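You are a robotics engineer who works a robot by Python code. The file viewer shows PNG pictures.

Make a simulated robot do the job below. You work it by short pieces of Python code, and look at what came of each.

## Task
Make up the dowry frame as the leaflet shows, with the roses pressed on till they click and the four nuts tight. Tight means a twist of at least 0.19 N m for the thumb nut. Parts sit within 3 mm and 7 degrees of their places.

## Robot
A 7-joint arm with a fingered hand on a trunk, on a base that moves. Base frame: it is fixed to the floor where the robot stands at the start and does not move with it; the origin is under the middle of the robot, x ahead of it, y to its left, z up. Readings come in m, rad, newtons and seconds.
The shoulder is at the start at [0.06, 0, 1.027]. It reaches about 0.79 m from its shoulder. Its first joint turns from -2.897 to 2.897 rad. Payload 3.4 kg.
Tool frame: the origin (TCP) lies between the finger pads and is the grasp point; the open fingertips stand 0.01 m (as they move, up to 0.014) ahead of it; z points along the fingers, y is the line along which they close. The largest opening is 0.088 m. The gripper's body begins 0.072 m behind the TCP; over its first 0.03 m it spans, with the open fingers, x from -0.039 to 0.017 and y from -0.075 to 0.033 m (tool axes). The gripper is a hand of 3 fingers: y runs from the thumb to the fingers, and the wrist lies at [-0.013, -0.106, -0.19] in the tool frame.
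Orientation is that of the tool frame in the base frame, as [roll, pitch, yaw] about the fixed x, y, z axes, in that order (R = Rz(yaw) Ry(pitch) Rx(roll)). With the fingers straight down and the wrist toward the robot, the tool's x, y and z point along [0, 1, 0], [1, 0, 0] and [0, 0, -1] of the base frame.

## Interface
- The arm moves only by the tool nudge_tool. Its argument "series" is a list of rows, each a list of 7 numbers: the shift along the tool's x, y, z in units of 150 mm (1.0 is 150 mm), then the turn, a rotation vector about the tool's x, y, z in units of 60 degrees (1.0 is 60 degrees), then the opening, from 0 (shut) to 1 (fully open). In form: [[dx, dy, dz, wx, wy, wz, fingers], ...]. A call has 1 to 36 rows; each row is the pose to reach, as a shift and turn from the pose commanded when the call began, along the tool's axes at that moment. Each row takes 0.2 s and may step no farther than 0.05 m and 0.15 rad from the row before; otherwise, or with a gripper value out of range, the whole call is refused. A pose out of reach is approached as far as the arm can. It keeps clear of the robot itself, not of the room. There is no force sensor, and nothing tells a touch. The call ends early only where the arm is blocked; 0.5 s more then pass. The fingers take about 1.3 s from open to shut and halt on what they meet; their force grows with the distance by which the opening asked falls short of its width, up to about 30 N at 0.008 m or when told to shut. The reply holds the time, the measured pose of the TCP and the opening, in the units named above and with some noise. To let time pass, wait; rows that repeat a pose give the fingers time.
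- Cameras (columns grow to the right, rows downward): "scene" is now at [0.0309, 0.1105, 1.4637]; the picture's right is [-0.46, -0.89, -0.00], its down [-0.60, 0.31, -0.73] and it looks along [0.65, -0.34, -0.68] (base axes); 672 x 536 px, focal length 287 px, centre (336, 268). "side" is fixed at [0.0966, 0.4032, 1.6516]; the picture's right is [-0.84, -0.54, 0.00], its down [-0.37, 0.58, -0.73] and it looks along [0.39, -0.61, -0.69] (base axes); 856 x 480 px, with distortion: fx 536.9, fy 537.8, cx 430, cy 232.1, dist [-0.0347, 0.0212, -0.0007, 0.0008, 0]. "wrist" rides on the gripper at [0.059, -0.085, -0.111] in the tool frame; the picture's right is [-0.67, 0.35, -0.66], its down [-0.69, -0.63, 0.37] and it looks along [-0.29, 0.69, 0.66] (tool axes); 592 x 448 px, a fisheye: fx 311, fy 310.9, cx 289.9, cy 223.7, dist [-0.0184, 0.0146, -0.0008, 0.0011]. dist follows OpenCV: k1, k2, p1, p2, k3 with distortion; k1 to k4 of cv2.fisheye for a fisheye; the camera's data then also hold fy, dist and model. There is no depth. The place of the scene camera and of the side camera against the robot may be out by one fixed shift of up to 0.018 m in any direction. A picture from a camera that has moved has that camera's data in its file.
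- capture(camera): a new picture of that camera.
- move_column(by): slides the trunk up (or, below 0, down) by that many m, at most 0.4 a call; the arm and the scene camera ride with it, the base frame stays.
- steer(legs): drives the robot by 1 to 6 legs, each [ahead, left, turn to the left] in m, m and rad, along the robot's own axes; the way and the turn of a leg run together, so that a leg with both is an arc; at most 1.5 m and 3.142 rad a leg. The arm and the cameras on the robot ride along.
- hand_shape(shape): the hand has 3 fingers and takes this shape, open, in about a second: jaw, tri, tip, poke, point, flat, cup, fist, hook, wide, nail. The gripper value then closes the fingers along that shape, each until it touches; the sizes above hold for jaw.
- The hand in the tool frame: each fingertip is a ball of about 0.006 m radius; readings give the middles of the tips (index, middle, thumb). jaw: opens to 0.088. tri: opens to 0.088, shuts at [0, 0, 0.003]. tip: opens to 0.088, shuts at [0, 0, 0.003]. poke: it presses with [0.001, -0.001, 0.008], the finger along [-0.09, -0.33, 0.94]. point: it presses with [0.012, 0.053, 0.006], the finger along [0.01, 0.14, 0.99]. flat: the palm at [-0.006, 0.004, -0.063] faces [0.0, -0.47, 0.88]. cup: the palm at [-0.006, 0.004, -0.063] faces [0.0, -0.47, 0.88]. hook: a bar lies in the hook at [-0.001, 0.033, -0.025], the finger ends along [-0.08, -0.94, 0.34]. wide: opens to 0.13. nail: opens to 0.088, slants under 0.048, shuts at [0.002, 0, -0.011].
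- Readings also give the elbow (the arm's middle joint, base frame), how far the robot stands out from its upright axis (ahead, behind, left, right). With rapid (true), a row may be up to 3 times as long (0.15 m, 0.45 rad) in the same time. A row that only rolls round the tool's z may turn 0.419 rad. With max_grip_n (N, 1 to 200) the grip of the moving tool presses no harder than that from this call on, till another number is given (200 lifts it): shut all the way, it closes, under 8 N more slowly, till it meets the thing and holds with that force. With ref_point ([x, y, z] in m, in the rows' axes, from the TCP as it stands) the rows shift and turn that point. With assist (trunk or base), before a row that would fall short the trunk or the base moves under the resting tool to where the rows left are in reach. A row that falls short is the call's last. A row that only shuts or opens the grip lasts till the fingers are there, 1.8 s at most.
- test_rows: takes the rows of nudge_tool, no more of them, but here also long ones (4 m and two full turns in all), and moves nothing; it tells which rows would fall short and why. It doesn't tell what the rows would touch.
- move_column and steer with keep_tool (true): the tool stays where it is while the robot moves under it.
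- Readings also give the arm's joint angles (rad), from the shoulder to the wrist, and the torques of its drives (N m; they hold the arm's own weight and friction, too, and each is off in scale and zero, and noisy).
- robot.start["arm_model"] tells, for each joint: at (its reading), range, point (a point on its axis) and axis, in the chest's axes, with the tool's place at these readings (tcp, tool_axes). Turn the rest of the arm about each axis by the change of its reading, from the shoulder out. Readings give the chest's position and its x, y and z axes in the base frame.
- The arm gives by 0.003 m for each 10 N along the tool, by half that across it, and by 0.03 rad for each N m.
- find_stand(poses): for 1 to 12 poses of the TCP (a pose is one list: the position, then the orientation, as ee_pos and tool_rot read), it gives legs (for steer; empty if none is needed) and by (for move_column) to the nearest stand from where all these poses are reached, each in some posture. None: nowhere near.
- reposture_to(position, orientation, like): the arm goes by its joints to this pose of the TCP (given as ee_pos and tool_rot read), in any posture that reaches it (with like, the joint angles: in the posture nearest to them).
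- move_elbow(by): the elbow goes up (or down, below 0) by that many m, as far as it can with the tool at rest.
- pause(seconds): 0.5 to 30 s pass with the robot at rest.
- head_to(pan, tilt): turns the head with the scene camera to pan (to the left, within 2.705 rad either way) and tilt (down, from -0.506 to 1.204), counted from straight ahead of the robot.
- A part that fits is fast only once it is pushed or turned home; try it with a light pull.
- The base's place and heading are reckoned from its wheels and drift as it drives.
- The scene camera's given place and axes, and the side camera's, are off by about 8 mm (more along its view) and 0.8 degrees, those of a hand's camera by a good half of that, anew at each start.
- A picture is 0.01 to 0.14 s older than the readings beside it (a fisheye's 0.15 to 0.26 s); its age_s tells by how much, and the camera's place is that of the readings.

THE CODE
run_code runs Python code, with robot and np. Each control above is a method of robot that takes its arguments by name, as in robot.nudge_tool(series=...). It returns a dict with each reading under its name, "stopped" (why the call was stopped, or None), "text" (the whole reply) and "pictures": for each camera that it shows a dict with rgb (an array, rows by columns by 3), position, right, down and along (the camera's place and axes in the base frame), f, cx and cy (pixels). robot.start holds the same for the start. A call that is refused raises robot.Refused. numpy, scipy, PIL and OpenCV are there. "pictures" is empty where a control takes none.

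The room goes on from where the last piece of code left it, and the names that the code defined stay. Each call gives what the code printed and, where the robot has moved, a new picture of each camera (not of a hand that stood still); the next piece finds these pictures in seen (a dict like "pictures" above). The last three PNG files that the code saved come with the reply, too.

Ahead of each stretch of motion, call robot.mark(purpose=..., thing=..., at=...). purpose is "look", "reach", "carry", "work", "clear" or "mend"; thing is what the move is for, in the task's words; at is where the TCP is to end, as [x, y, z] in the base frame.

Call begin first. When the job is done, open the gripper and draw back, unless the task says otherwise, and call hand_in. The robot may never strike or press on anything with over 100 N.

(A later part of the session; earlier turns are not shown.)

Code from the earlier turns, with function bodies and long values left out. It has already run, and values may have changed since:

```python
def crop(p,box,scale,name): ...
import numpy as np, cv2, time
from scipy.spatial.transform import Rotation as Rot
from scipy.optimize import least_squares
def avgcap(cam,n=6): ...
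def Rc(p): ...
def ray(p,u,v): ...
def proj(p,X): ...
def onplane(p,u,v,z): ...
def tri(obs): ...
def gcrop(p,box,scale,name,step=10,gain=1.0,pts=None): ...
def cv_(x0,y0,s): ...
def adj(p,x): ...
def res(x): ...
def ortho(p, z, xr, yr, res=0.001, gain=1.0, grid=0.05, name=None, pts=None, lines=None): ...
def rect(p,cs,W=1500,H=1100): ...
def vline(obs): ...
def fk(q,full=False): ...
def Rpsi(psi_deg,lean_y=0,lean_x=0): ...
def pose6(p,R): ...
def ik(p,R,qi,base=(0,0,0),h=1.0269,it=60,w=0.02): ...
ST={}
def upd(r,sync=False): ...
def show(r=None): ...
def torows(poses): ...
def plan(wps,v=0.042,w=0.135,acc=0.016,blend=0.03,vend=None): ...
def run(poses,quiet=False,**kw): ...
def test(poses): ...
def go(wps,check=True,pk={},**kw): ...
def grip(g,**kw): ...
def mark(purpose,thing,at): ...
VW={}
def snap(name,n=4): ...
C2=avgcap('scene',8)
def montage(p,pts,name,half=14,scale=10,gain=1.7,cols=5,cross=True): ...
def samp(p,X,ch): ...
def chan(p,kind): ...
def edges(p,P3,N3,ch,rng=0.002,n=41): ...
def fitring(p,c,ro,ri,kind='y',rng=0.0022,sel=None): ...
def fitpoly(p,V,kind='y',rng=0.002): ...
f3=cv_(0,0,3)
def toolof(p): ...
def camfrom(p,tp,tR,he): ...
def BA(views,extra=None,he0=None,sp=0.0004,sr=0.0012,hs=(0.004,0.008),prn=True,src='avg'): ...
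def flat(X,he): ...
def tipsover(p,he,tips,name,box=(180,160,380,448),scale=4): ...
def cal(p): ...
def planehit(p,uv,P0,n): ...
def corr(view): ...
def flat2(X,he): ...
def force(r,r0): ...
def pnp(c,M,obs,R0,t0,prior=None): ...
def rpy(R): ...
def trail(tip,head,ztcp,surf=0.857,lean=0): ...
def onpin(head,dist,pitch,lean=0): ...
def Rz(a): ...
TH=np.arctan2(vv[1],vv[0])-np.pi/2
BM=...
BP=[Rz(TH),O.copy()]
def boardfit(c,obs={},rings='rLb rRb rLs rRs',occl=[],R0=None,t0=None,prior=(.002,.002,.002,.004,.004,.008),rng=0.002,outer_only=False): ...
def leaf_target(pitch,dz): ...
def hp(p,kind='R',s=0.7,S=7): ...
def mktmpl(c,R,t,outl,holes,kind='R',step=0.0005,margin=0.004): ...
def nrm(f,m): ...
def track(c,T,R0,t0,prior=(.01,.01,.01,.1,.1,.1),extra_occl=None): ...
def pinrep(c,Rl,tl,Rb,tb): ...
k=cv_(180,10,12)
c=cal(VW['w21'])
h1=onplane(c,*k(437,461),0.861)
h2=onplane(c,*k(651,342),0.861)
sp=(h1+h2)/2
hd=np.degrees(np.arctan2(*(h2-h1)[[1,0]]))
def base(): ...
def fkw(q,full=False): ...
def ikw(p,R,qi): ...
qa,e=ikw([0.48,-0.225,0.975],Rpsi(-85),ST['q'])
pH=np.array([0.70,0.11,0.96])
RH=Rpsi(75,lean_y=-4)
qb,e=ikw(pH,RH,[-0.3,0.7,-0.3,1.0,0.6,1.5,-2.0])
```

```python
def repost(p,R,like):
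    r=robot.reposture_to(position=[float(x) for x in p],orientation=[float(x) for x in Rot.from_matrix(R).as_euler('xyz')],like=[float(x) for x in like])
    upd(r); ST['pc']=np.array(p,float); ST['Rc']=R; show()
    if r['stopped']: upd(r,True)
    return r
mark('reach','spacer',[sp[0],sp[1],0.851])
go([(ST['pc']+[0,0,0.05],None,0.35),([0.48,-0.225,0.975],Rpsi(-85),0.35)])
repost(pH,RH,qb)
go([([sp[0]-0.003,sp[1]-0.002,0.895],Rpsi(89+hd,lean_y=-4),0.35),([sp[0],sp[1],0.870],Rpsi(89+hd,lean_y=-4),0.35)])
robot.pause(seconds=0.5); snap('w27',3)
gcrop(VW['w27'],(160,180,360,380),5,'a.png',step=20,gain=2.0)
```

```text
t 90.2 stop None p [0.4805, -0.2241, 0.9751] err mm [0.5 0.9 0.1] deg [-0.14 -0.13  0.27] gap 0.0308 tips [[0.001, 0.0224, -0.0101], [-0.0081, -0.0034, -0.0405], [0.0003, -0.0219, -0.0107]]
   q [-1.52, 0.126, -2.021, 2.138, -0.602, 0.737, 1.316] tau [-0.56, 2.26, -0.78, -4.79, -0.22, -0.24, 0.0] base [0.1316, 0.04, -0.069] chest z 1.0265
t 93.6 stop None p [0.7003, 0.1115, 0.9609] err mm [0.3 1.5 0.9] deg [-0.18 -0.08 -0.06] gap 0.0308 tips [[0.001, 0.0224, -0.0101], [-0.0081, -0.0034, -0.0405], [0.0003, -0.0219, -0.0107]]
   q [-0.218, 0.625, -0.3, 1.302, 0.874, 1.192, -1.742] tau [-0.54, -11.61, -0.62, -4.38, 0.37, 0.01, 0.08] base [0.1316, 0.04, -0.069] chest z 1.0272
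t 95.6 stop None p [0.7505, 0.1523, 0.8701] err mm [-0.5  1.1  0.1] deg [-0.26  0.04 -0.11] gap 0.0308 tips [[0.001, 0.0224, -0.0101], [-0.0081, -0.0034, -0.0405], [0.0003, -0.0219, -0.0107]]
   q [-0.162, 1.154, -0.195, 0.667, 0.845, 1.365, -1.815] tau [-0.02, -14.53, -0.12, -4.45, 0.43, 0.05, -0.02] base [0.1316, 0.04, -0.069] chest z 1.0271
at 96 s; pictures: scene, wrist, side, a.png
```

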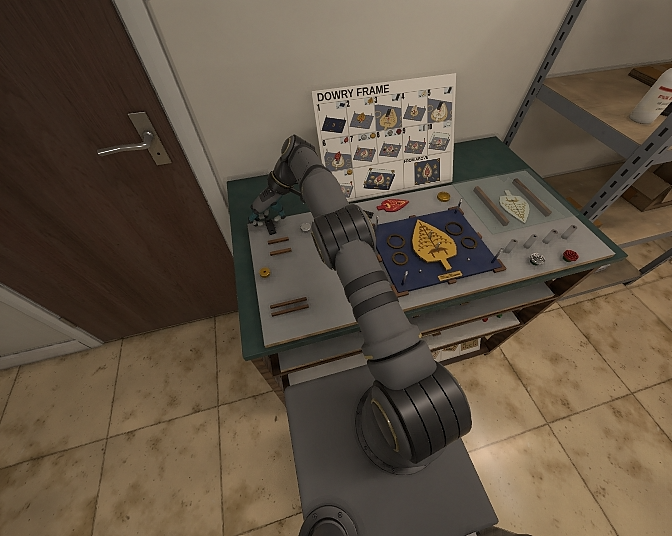

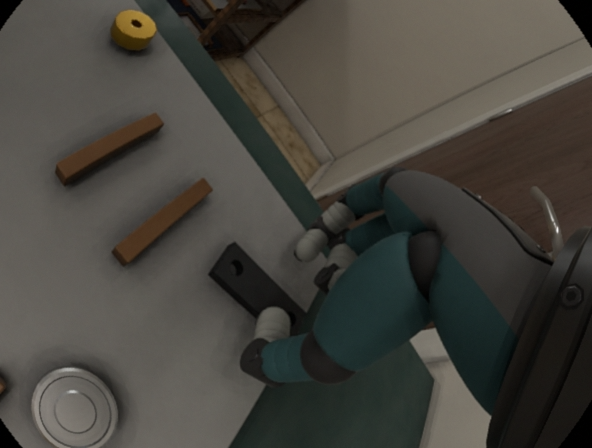

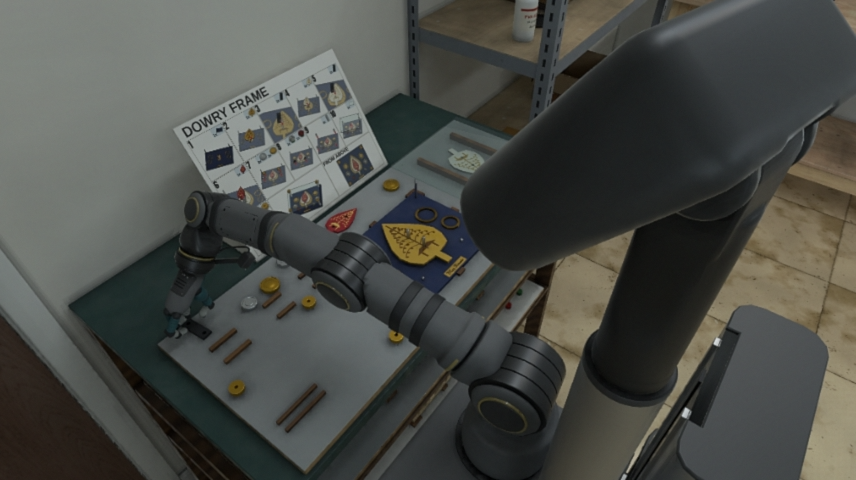

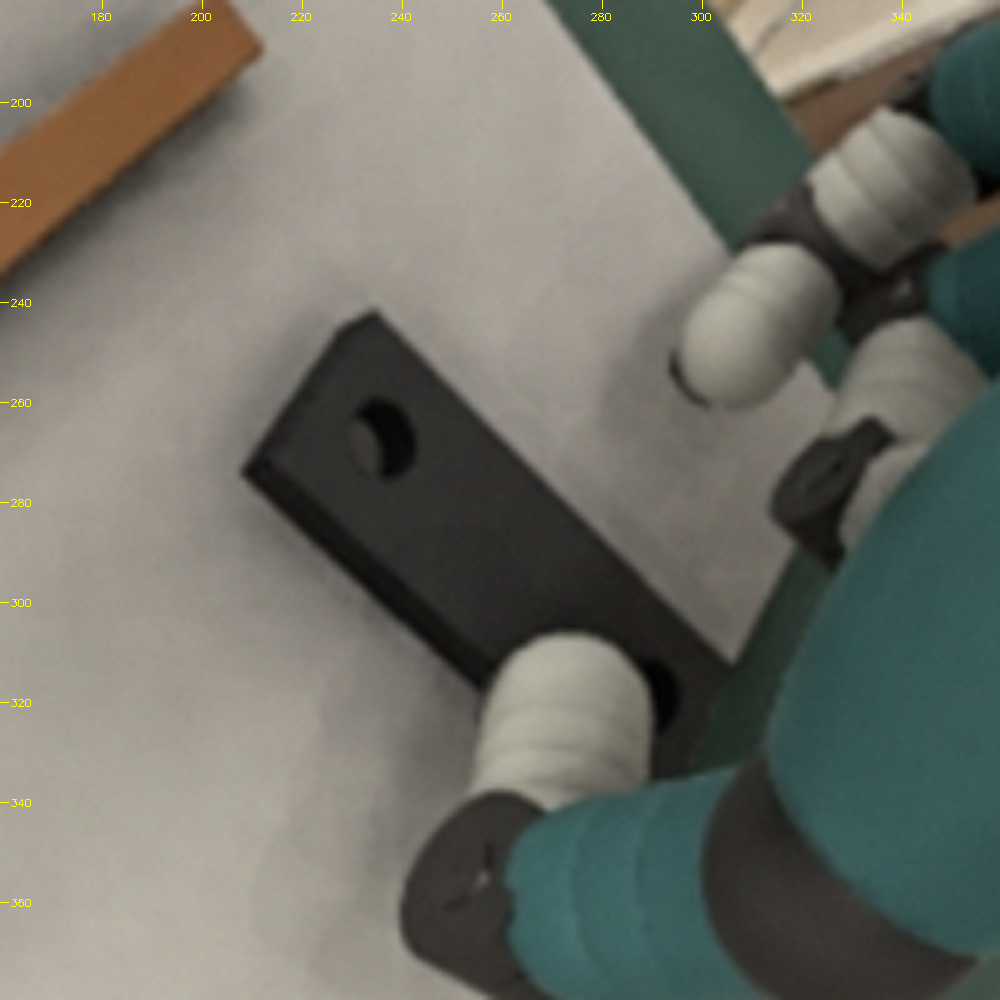

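```python
k=cv_(160,180,5); c=cal(VW['w27'])
for z in(0.859,0.861,0.863):
    V={n:onplane(c,*k(*uv),z) for n,uv in dict(h1=(382,438),h2=(647,696),cL=(375,311),cR=(267,455),eL=(735,665),eR=(497,673)).items()}
    print(z,{n:np.round((x-c['tp'])@c['tR']*1e3,1).tolist() for n,x in V.items()},np.linalg.norm(V['h1']-V['h2']))
    d=ray(c,*k(240,471)); s=np.linalg.norm((V['cR']-c['position'])[:2])/np.linalg.norm(d[:2]); print(' bottom z',(c['position']+d*s)[2])
print(c['tp'],ST['pc'])
```

```text
0.859 {'h1': [19.5, -0.4, 10.5], 'h2': [-20.9, -0.5, 13.4], 'cL': [27.3, 9.5, 9.9], 'cR': [27.8, -10.6, 10.0], 'eL': [-30.3, 10.6, 14.0], 'eR': [-3.6, -10.6, 12.2]} 0.04055993179781128
 bottom z 0.8537724262652632
0.861 {'h1': [20.1, -1.7, 8.4], 'h2': [-19.6, -1.9, 11.3], 'cL': [27.9, 8.0, 7.9], 'cR': [28.3, -11.7, 7.9], 'eL': [-28.8, 9.1, 11.9], 'eR': [-2.5, -11.8, 10.1]} 0.039865911213130524
 bottom z 0.855861875226813
0.863 {'h1': [20.8, -3.1, 6.4], 'h2': [-18.3, -3.2, 9.2], 'cL': [28.4, 6.5, 5.8], 'cR': [28.8, -12.9, 5.9], 'eL': [-27.3, 7.5, 9.8], 'eR': [-1.5, -13.0, 8.0]} 0.039171890628449765
 bottom z 0.8579513241883627
[0.7505153  0.15320871 0.87084348] [0.75097934 0.15116665 0.87      ]
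at 96 s; pictures: none, as the robot has not moved
```

```python
h1=onplane(c,*k(382,438),0.8603); h2=onplane(c,*k(647,696),0.8603); sp=(h1+h2)/2; print(sp)
dp=ST['pc']-c['tp']
tg=sp-c['tR']@np.array([0.002,0,-0.008]); tg[2]=0.8503
r0=ST['r']
go([(tg+dp+[0,0,0.008],None,None),(tg+dp,None,None)],pk=dict(v=0.008,blend=0.003)); print(force(ST['r'],r0))
grip(0.0,max_grip_n=6); r=upd(robot.pause(seconds=0.5)); show(); print(force(ST['r'],r0))
mark('carry','spacer',[0.535,-0.235,0.87])
go([(ST['pc']+[-0.003,0,0.025],None,None)],pk=dict(v=0.008,acc=0.004))
snap('w28',3)
gcrop(VW['w28'],(200,180,360,340),6,'a.png',step=20,gain=2.2)
```

```text
[0.75139115 0.15187085 0.8603    ]
t 97.1 stop None p [0.7549, 0.1494, 0.8511] err mm [ 0.5 -0.5  1.6] deg [-0.15  0.04 -0.11] gap 0.0312 tips [[0.001, 0.0224, -0.0101], [-0.0081, -0.0034, -0.0405], [0.0003, -0.0219, -0.0107]]
   q [-0.152, 1.211, -0.188, 0.621, 0.845, 1.353, -1.824] tau [0.34, -13.03, -0.02, -3.8, 0.1, 0.09, -0.02] base [0.1316, 0.0401, -0.069] chest z 1.0272
[0.45643989 0.48942269 2.05430666]
t 98.6 stop None p [0.7548, 0.149, 0.8506] err mm [ 0.4 -0.9  1.1] deg [-0.26  0.04 -0.17] gap 0.016 tips [[0.0024, 0.0134, -0.0105], [-0.0079, -0.0031, -0.0424], [0.0017, -0.0162, -0.0116]]
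   q [-0.15, 1.213, -0.188, 0.621, 0.845, 1.353, -1.822] tau [-0.14, -13.26, -0.27, -4.08, 0.12, 0.19, 0.06] base [0.1316, 0.04, -0.069] chest z 1.0272
t 99.1 stop None p [0.7547, 0.1489, 0.8508] err mm [ 0.3 -1.   1.3] deg [-0.26  0.04 -0.17] gap 0.0157 tips [[0.0032, 0.0128, -0.0099], [-0.0073, -0.0028, -0.0464], [0.0018, -0.0163, -0.0106]]
   q [-0.15, 1.213, -0.188, 0.621, 0.845, 1.353, -1.822] tau [-0.38, -12.95, -0.08, -3.88, 0.23, 0.14, 0.0] base [0.1316, 0.04, -0.069] chest z 1.0272
[ 0.58405857 -0.24013682  2.02797246]
t 100.5 stop None p [0.7509, 0.1495, 0.874] err mm [-0.5 -0.4 -0.5] deg [-0.26  0.04 -0.11] gap 0.0149 tips [[0.0025, 0.0133, -0.0096], [-0.0073, -0.0026, -0.049], [0.0018, -0.0163, -0.0106]]
   q [-0.155, 1.15, -0.187, 0.658, 0.836, 1.374, -1.808] tau [-0.36, -14.47, -0.03, -4.41, 0.39, 0.11, 0.04] base [0.1316, 0.0401, -0.069] chest z 1.0272
at 101 s; pictures: scene, wrist, side, a.png
```

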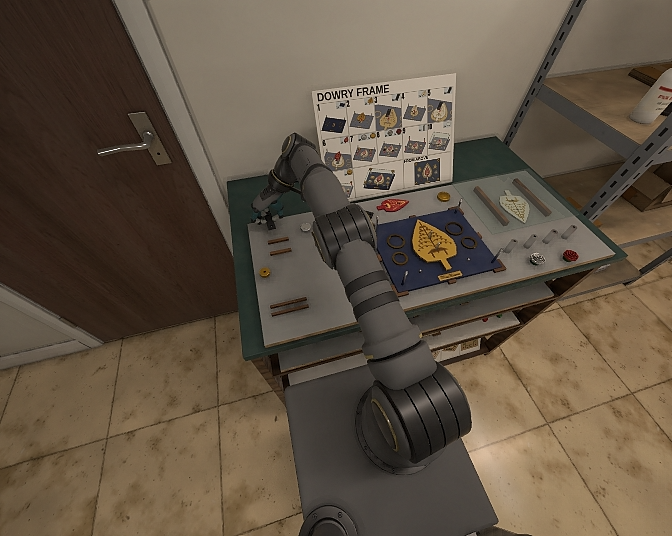

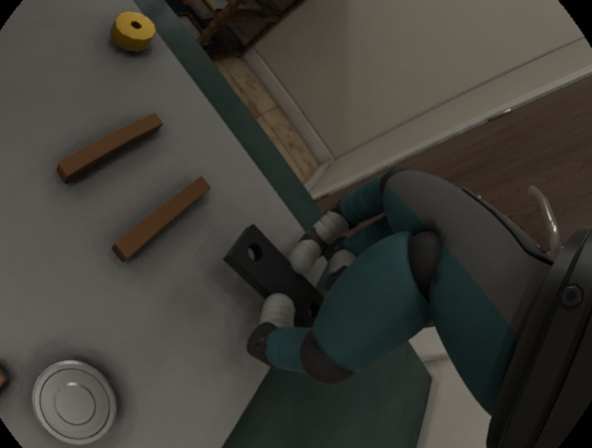

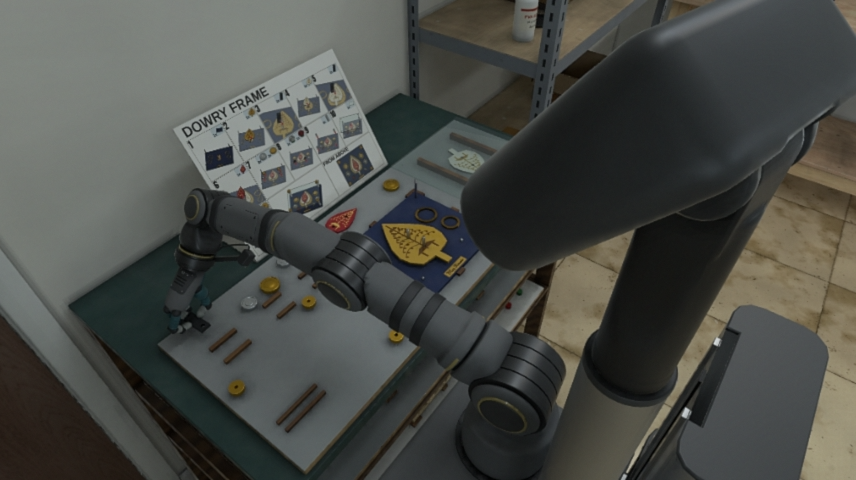

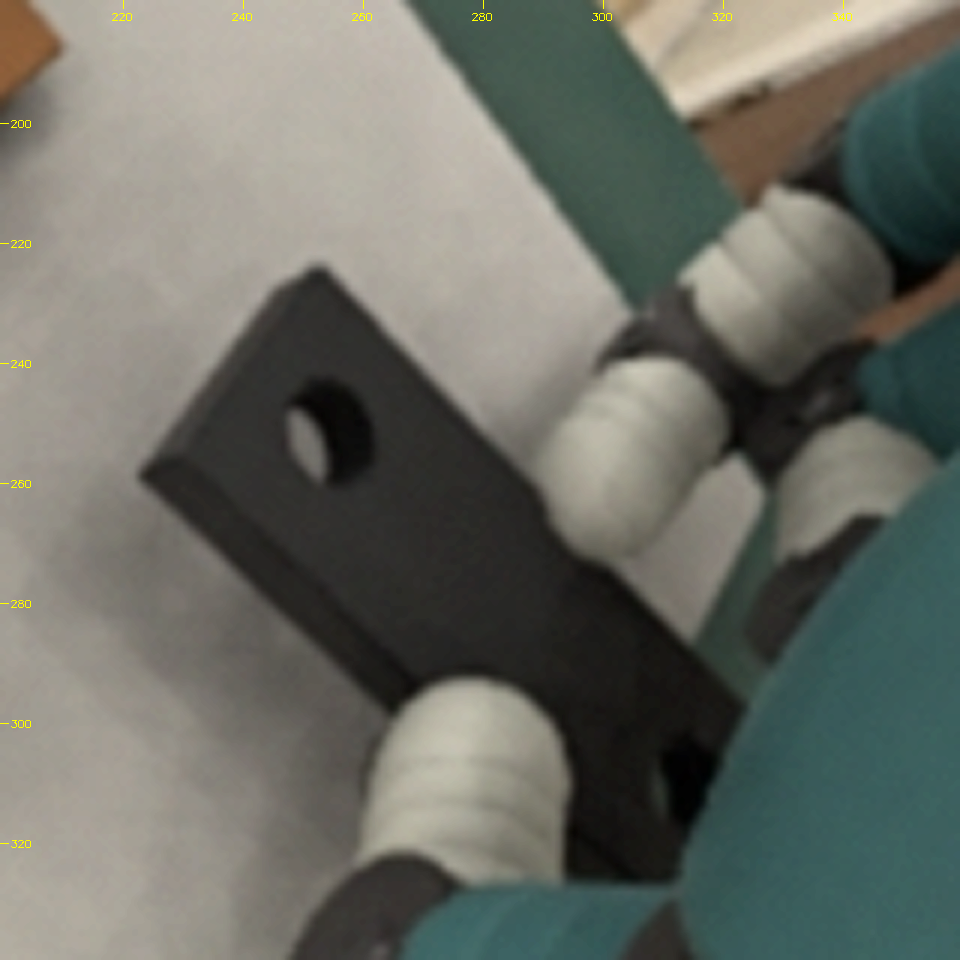

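```python
def bw(m): return BP[0]@np.array(m)+BP[1]
Rg=Rpsi(90+np.degrees(TH),lean_y=-4)
tg=bw([-0.001,0,0])-Rg@np.array([0.002,-0.0015,-0.008]); tg[2]=0.905
go([([0.72,0.11,0.935],Rpsi(88,lean_y=-4),0.0),([0.55,-0.19,0.945],Rg,0.0),(tg+[0,0,0.012],Rg,0.0),(tg,Rg,0.0,0.008)],pk=dict(v=0.035,acc=0.01))
robot.pause(seconds=0.5); snap('w29',3)
gcrop(VW['w29'],(190,180,350,350),6,'a.png',step=20,gain=2.0)
gcrop(VW['w29'],(0,0,400,448),3,'b.png',step=20,gain=1.6)
```

```text
t 105.2 stop None p [0.5383, -0.2354, 0.904] err mm [ 0.2 -1.3 -1. ] deg [-0.09  0.05 -0.14] gap 0.0149 tips [[0.0018, 0.0118, -0.0099], [-0.0073, -0.0026, -0.049], [0.0018, -0.0163, -0.0106]]
   q [0.52, 0.815, -0.401, 1.21, 0.733, 1.681, -2.585] tau [-0.42, -12.39, -1.15, -3.89, 0.24, 0.3, 0.03] base [0.1316, 0.04, -0.069] chest z 1.0277
at 106 s; pictures: scene, wrist, side, a.png, b.png
```

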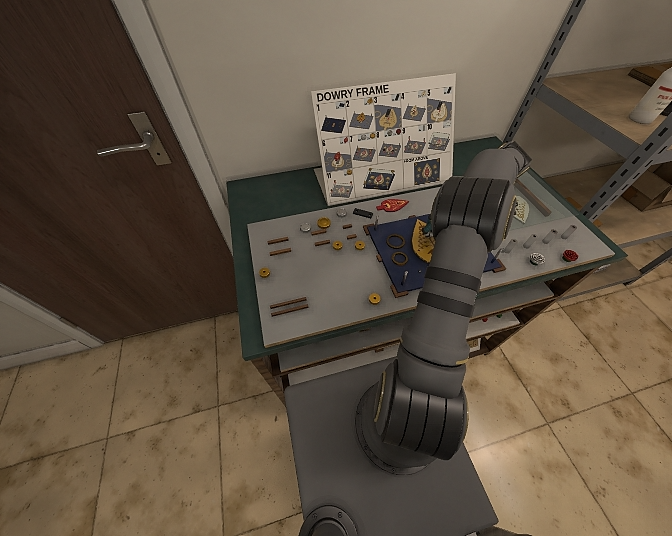

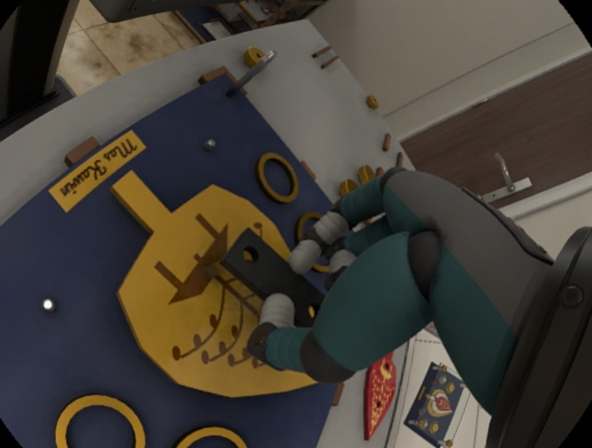

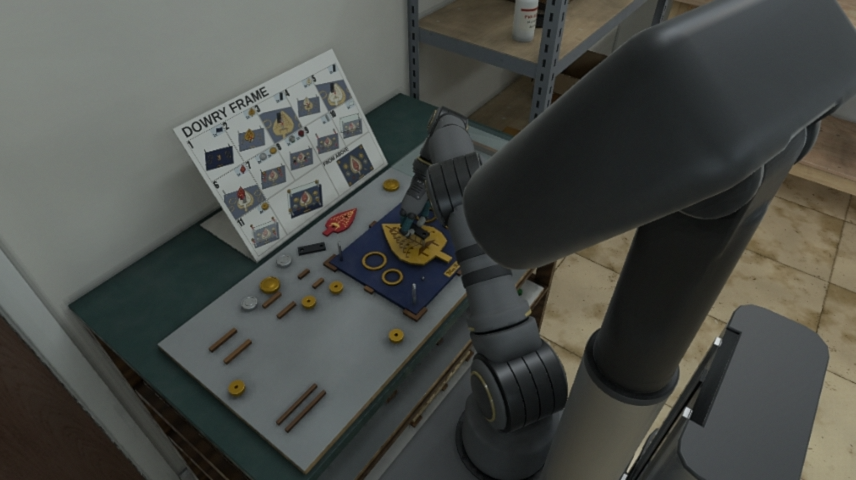

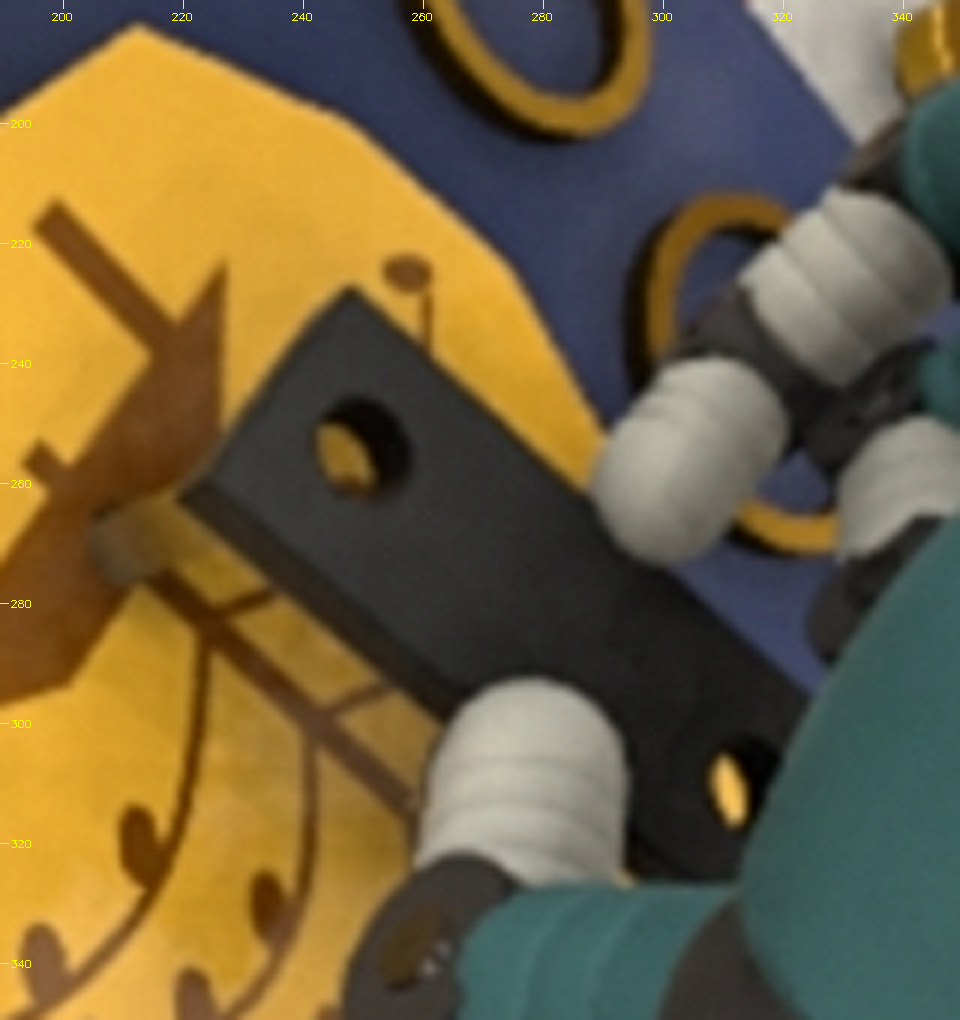

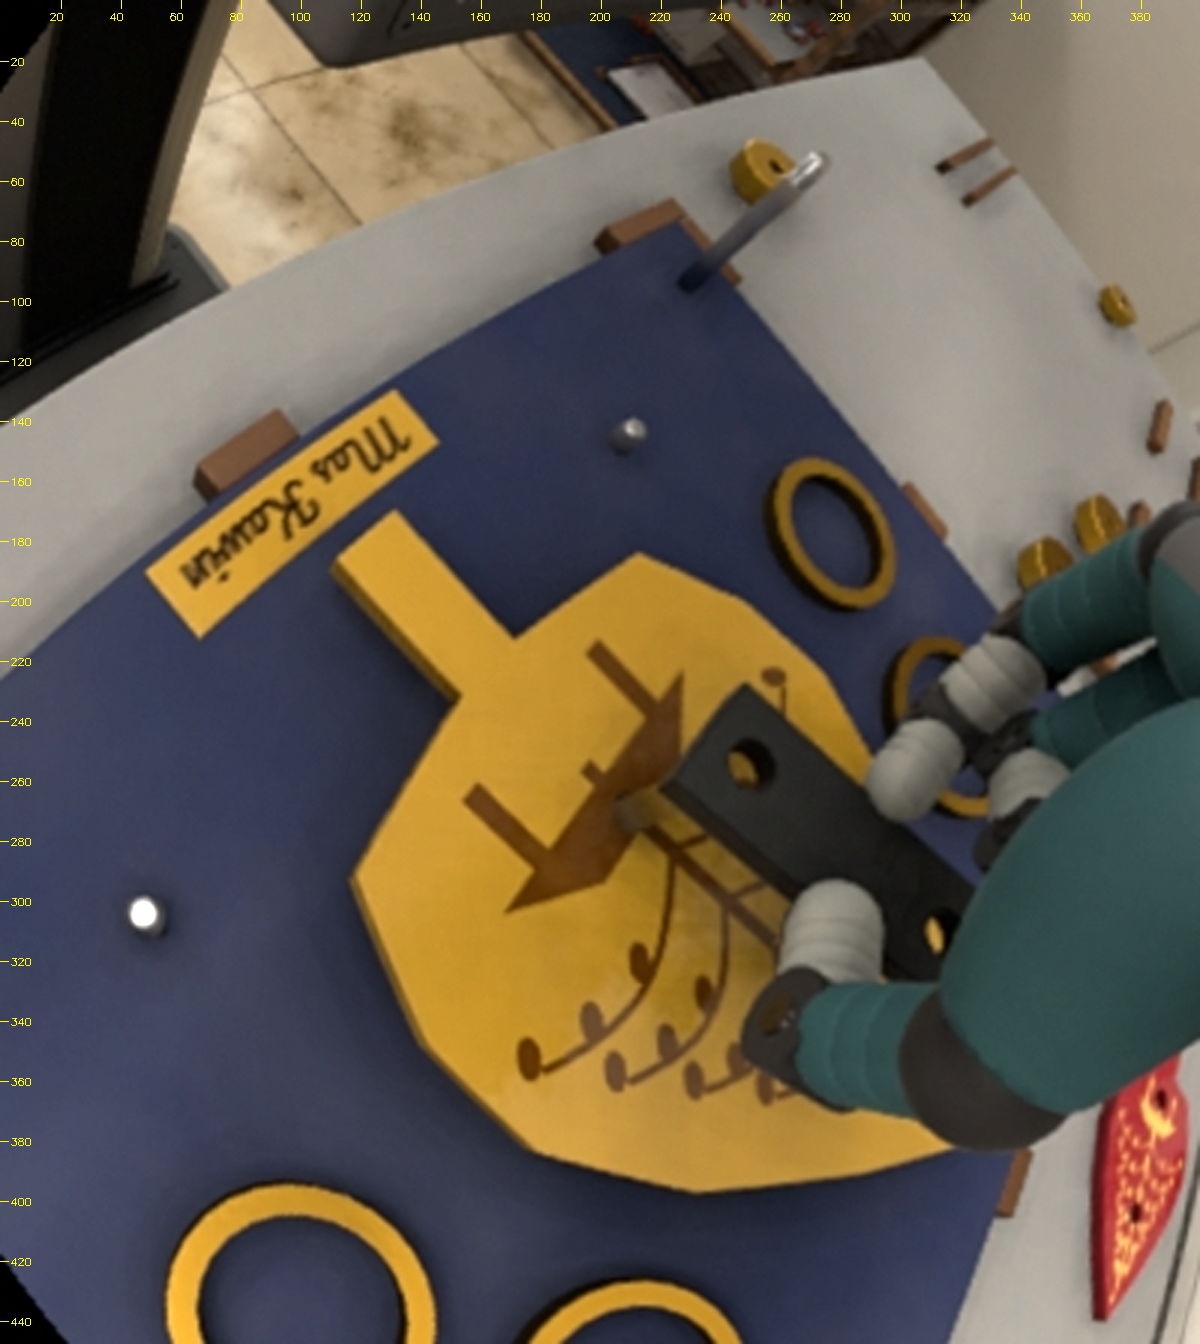

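```python
SM={k:np.array(v)*1e-3 for k,v in dict(h1=(20.05,0,0),h2=(-20.05,0,0),cL=(28,10,0),cR=(28,-10,0),cRb=(28,-10,5),cLb=(28,10,5),dL=(-28,10,0),dR=(-28,-10,0),dRb=(-28,-10,5),h1b=(20.05,0,5),h2b=(-20.05,0,5)).items()}  # tool-like axes: z down
def fitobj(c,M,obs,lines,R0,t0,prior):
    ks=list(obs); X=np.array([M[k] for k in ks]); U=np.array([obs[k] for k in ks]); prior=np.array(prior)
    def res(x):
        R=Rot.from_rotvec(x[3:]).as_matrix()@R0; t=t0+x[:3]; r=list(((proj(c,X@R.T+t)-U)/0.4).ravel())
        for a,b,uv in lines:
            A=R@M[a]+t-c['position']; B=R@M[b]+t-c['position']; n=np.cross(A,B); n/=np.linalg.norm(n); r.append(n@ray(c,*uv)*311/0.4)
        return np.r_[r,x/prior]
    s=least_squares(res,np.zeros(6),loss='soft_l1',x_scale=1e-3); print('res px',np.round(s.fun[:-6]*.4,1))
    return Rot.from_rotvec(s.x[3:]).as_matrix()@R0,t0+s.x[:3]
k=cv_(190,180,6); c=cal(VW['w29'])
Rs,ts=fitobj(c,SM,dict(h1=k(364,447),h2=k(751,783),cL=k(352,285),cR=k(211,479),cRb=k(178,494)),[('cL','dL',k(810,693)),('cL','dL',k(590,492)),('cR','dR',k(470,692)),('cRb','dRb',k(443,722)),('cRb','dRb',k(632,873))],c['tR'],c['tp']+c['tR']@[0.002,-0.002,-0.010],[.003,.001,.001,.2,.2,.2])
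print('in tool',np.round((ts-c['tp'])@c['tR']*1e3,1),np.round(np.degrees(Rot.from_matrix(c['tR'].T@Rs).as_rotvec()),1),'axis',np.round(Rs[:,0],3),np.round(Rs[:,1],3))
Rb,tb=boardfit(c,{n:f3(*v) for n,v in dict(stL=(633,431),stR=(144,913),FLt=(818,161),np1=(440,441),np2=(199,640),np3=(145,571),np4=(396,388)).items()},rings='rLs rRs rRb')
pb=Rb@BM['pBt']+tb; pf=Rb@BM['pFt']+tb
print('front hole-pin',np.round((Rs@SM['h1b']+ts-pf)*1e3,1),'back',np.round((Rs@SM['h2b']+ts-pb)*1e3,1))
```

```text
res px [ 0.5  0.2  0.2 -0.1 -0.  -1.  -0.2 -0.4  0.1  0.3 -0.2 -0.7 -0.9  0.3
  0.2]
in tool [ 2.9 -2.6 -9. ] [-3.8 -2.9 -0.3] axis [-0.991  0.067 -0.12 ] [0.059 0.996 0.064]
board shift [ 0.5 -0.5 -0.  -3.1  2.5  1.7] edge pts 175 med px 0.21 {'stL': [0.4, 0.5], 'stR': [0.3, 1.6], 'FLt': [1.2, -0.0], 'np1': [0.2, 0.4], 'np2': [0.2, -0.7], 'np3': [-0.1, 0.1], 'np4': [-0.5, 0.1]}
front hole-pin [-0.  -0.4  5.5] back [-0.4 -0.4 10.4]
at 106 s; pictures: none, as the robot has not moved
```

```python
def about(pt,Rw,d):
    """commanded pose after turning by Rw about the world point pt and shifting by d"""
    pt=pt+(ST['pc']-c['tp'])
    return pt+Rw@(ST['pc']-pt)+np.array(d),Rw@ST['Rc']
cen=Rs@[0,0,0.005]+ts; zc=Rs[:,2]; ax=np.cross(zc,[0,0,-1.]); Rw=Rot.from_rotvec(ax*0.85).as_matrix()
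d=(pb+pf)/2-cen; print(d)
p1,R1=about(cen,Rw,[d[0],d[1],-0.003]); r0=ST['r']
go([(p1,R1,0.0),(p1+[0,0,-0.014],R1,0.0,0.004)],pk=dict(v=0.008,acc=0.003,blend=0.002)); print(force(ST['r'],r0))
snap('w30',2); gcrop(VW['w30'],(190,180,350,350),5,'a.png',step=20,gain=2.0)
```

```text
[ 0.00020934  0.00040481 -0.00795273]
t 107.4 stop None p [0.538, -0.2347, 0.8869] err mm [ 0.1 -0.8 -0.7] deg [-0.25 -0.27 -0.18] gap 0.0149 tips [[0.0018, 0.0118, -0.0099], [-0.0073, -0.0026, -0.049], [0.0018, -0.0163, -0.0106]]
   q [0.476, 0.86, -0.417, 1.176, 0.675, 1.662, -2.513] tau [-0.09, -11.75, -1.28, -3.89, 0.18, 0.31, -0.01] base [0.1316, 0.04, -0.069] chest z 1.0277
[0.22651698 0.10366207 0.25833472]
at 107 s; pictures: scene, wrist, side, a.png
```

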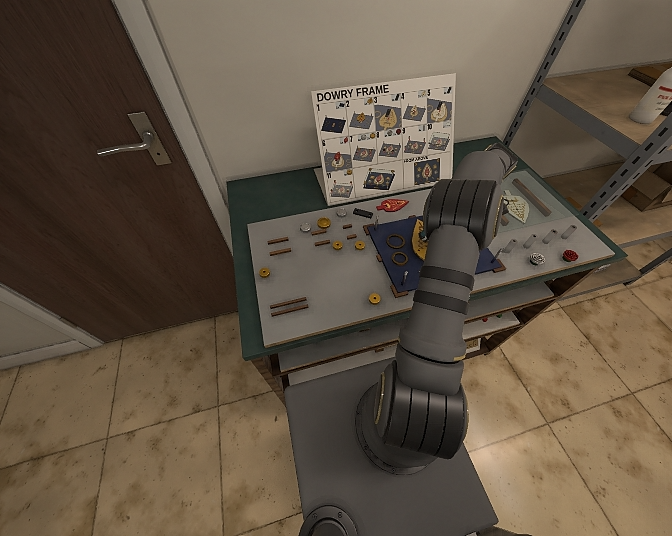

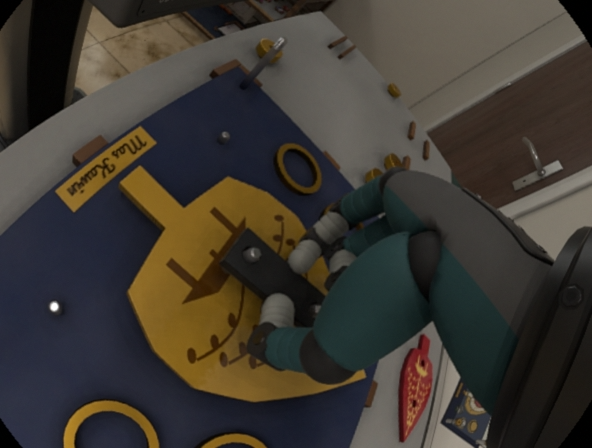

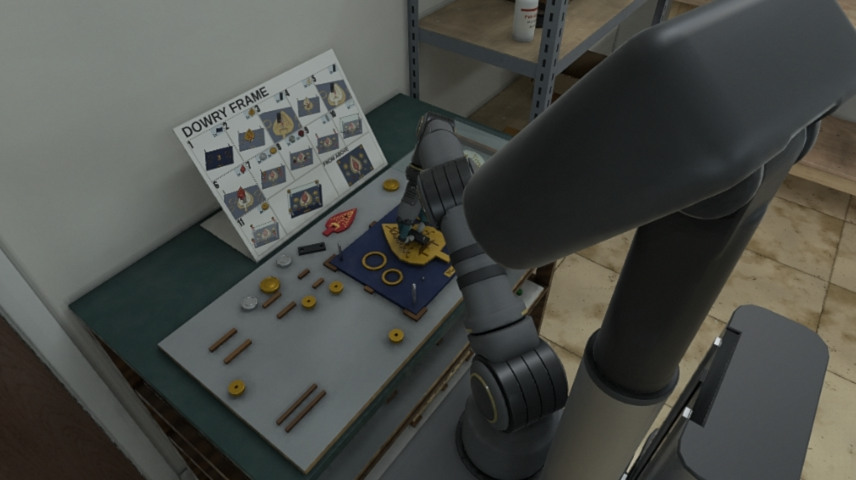

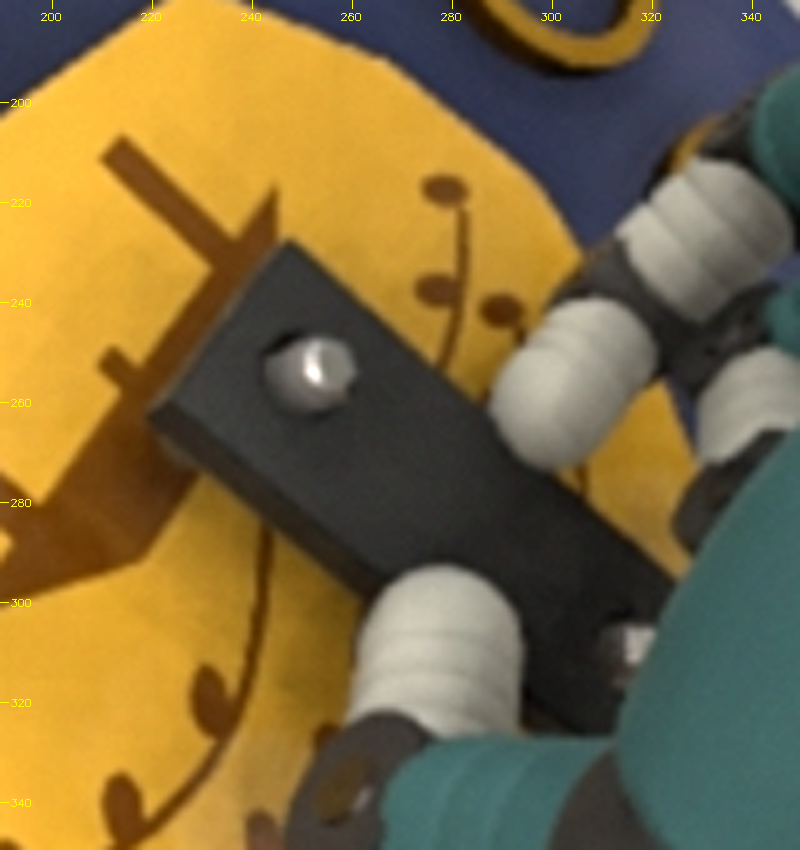

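```python
go([(ST['pc']+[0,0,-0.0145],None,0.0)],pk=dict(v=0.006,acc=0.003)); print(force(ST['r'],r0))
mark('clear','spacer',ST['pc']+[0,0,0.09])
grip(0.36)
go([(ST['pc']+[0,0,0.05],None,0.4),([0.55,-0.235,0.965],Rpsi(60),0.6),([0.57,-0.235,0.975],Rpsi(-10),0.8),([0.545,-0.245,0.975],Rpsi(-94),1.0)],pk=dict(blend=0.02))
snap('w31',3)
mark('reach','pane',[0.52,-0.545,0.885])
r=upd(robot.steer(legs=[[-0.005,-0.29,0.0]]),True); show()
r=upd(robot.hand_shape(shape='jaw')); ST['g']=1.0
snap('w32',4)
gcrop(VW['w31'],(0,0,400,448),3,'a.png',step=20,gain=1.6)
gcrop(VW['w32'],(0,0,420,448),3,'b.png',step=20,gain=1.6)
```

```text
t 108.4 stop None p [0.5373, -0.2344, 0.8723] err mm [-0.6 -0.5 -0.8] deg [-0.24 -0.16 -0.18] gap 0.0149 tips [[0.0018, 0.0118, -0.0099], [-0.0073, -0.0026, -0.049], [0.0018, -0.0163, -0.0106]]
   q [0.48, 0.88, -0.408, 1.189, 0.677, 1.632, -2.527] tau [-0.07, -11.59, -1.1, -3.54, 0.14, 0.23, -0.02] base [0.1316, 0.04, -0.069] chest z 1.0277
[ 0.26528043 -0.03925688  1.40783254]
t 109.8 stop None p [0.5373, -0.2343, 0.8721] err mm [-0.6 -0.4 -1. ] deg [-0.24 -0.16 -0.18] gap 0.0309 tips [[0.0005, 0.0221, -0.0098], [-0.0065, -0.0034, -0.0407], [0.0014, -0.0216, -0.0113]]
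   q [0.48, 0.88, -0.408, 1.189, 0.677, 1.632, -2.527] tau [-0.14, -12.18, -1.35, -4.01, 0.18, 0.4, 0.01] base [0.1316, 0.04, -0.069] chest z 1.0277
t 115.7 stop None p [0.5448, -0.2434, 0.9741] err mm [-0.2  1.6 -0.9] deg [-0.03  0.    0.1 ] gap 0.0833 tips [[0.0007, 0.0493, 0.0022], [-0.008, -0.0028, -0.0402], [-0.0001, -0.0511, 0.0016]]
   q [-0.679, 0.698, -1.41, 1.791, 0.201, 0.831, 0.915] tau [-0.56, -6.82, -4.54, -3.61, -0.23, -0.4, 0.06] base [0.1316, 0.04, -0.069] chest z 1.0272
t 118.0 stop None p [0.5196, -0.5333, 0.9738] err mm [0. 0. 0.] deg [0. 0. 0.] gap 0.0833 tips [[0.0007, 0.0493, 0.0022], [-0.008, -0.0028, -0.0402], [-0.0001, -0.0511, 0.0016]]
   q [-0.679, 0.696, -1.41, 1.792, 0.201, 0.829, 0.913] tau [-0.13, -6.17, -4.24, -3.76, -0.25, -0.35, 0.02] base [0.109, -0.2493, -0.075] chest z 1.0266
at 119 s; pictures: scene, wrist, side, a.png, b.png
```

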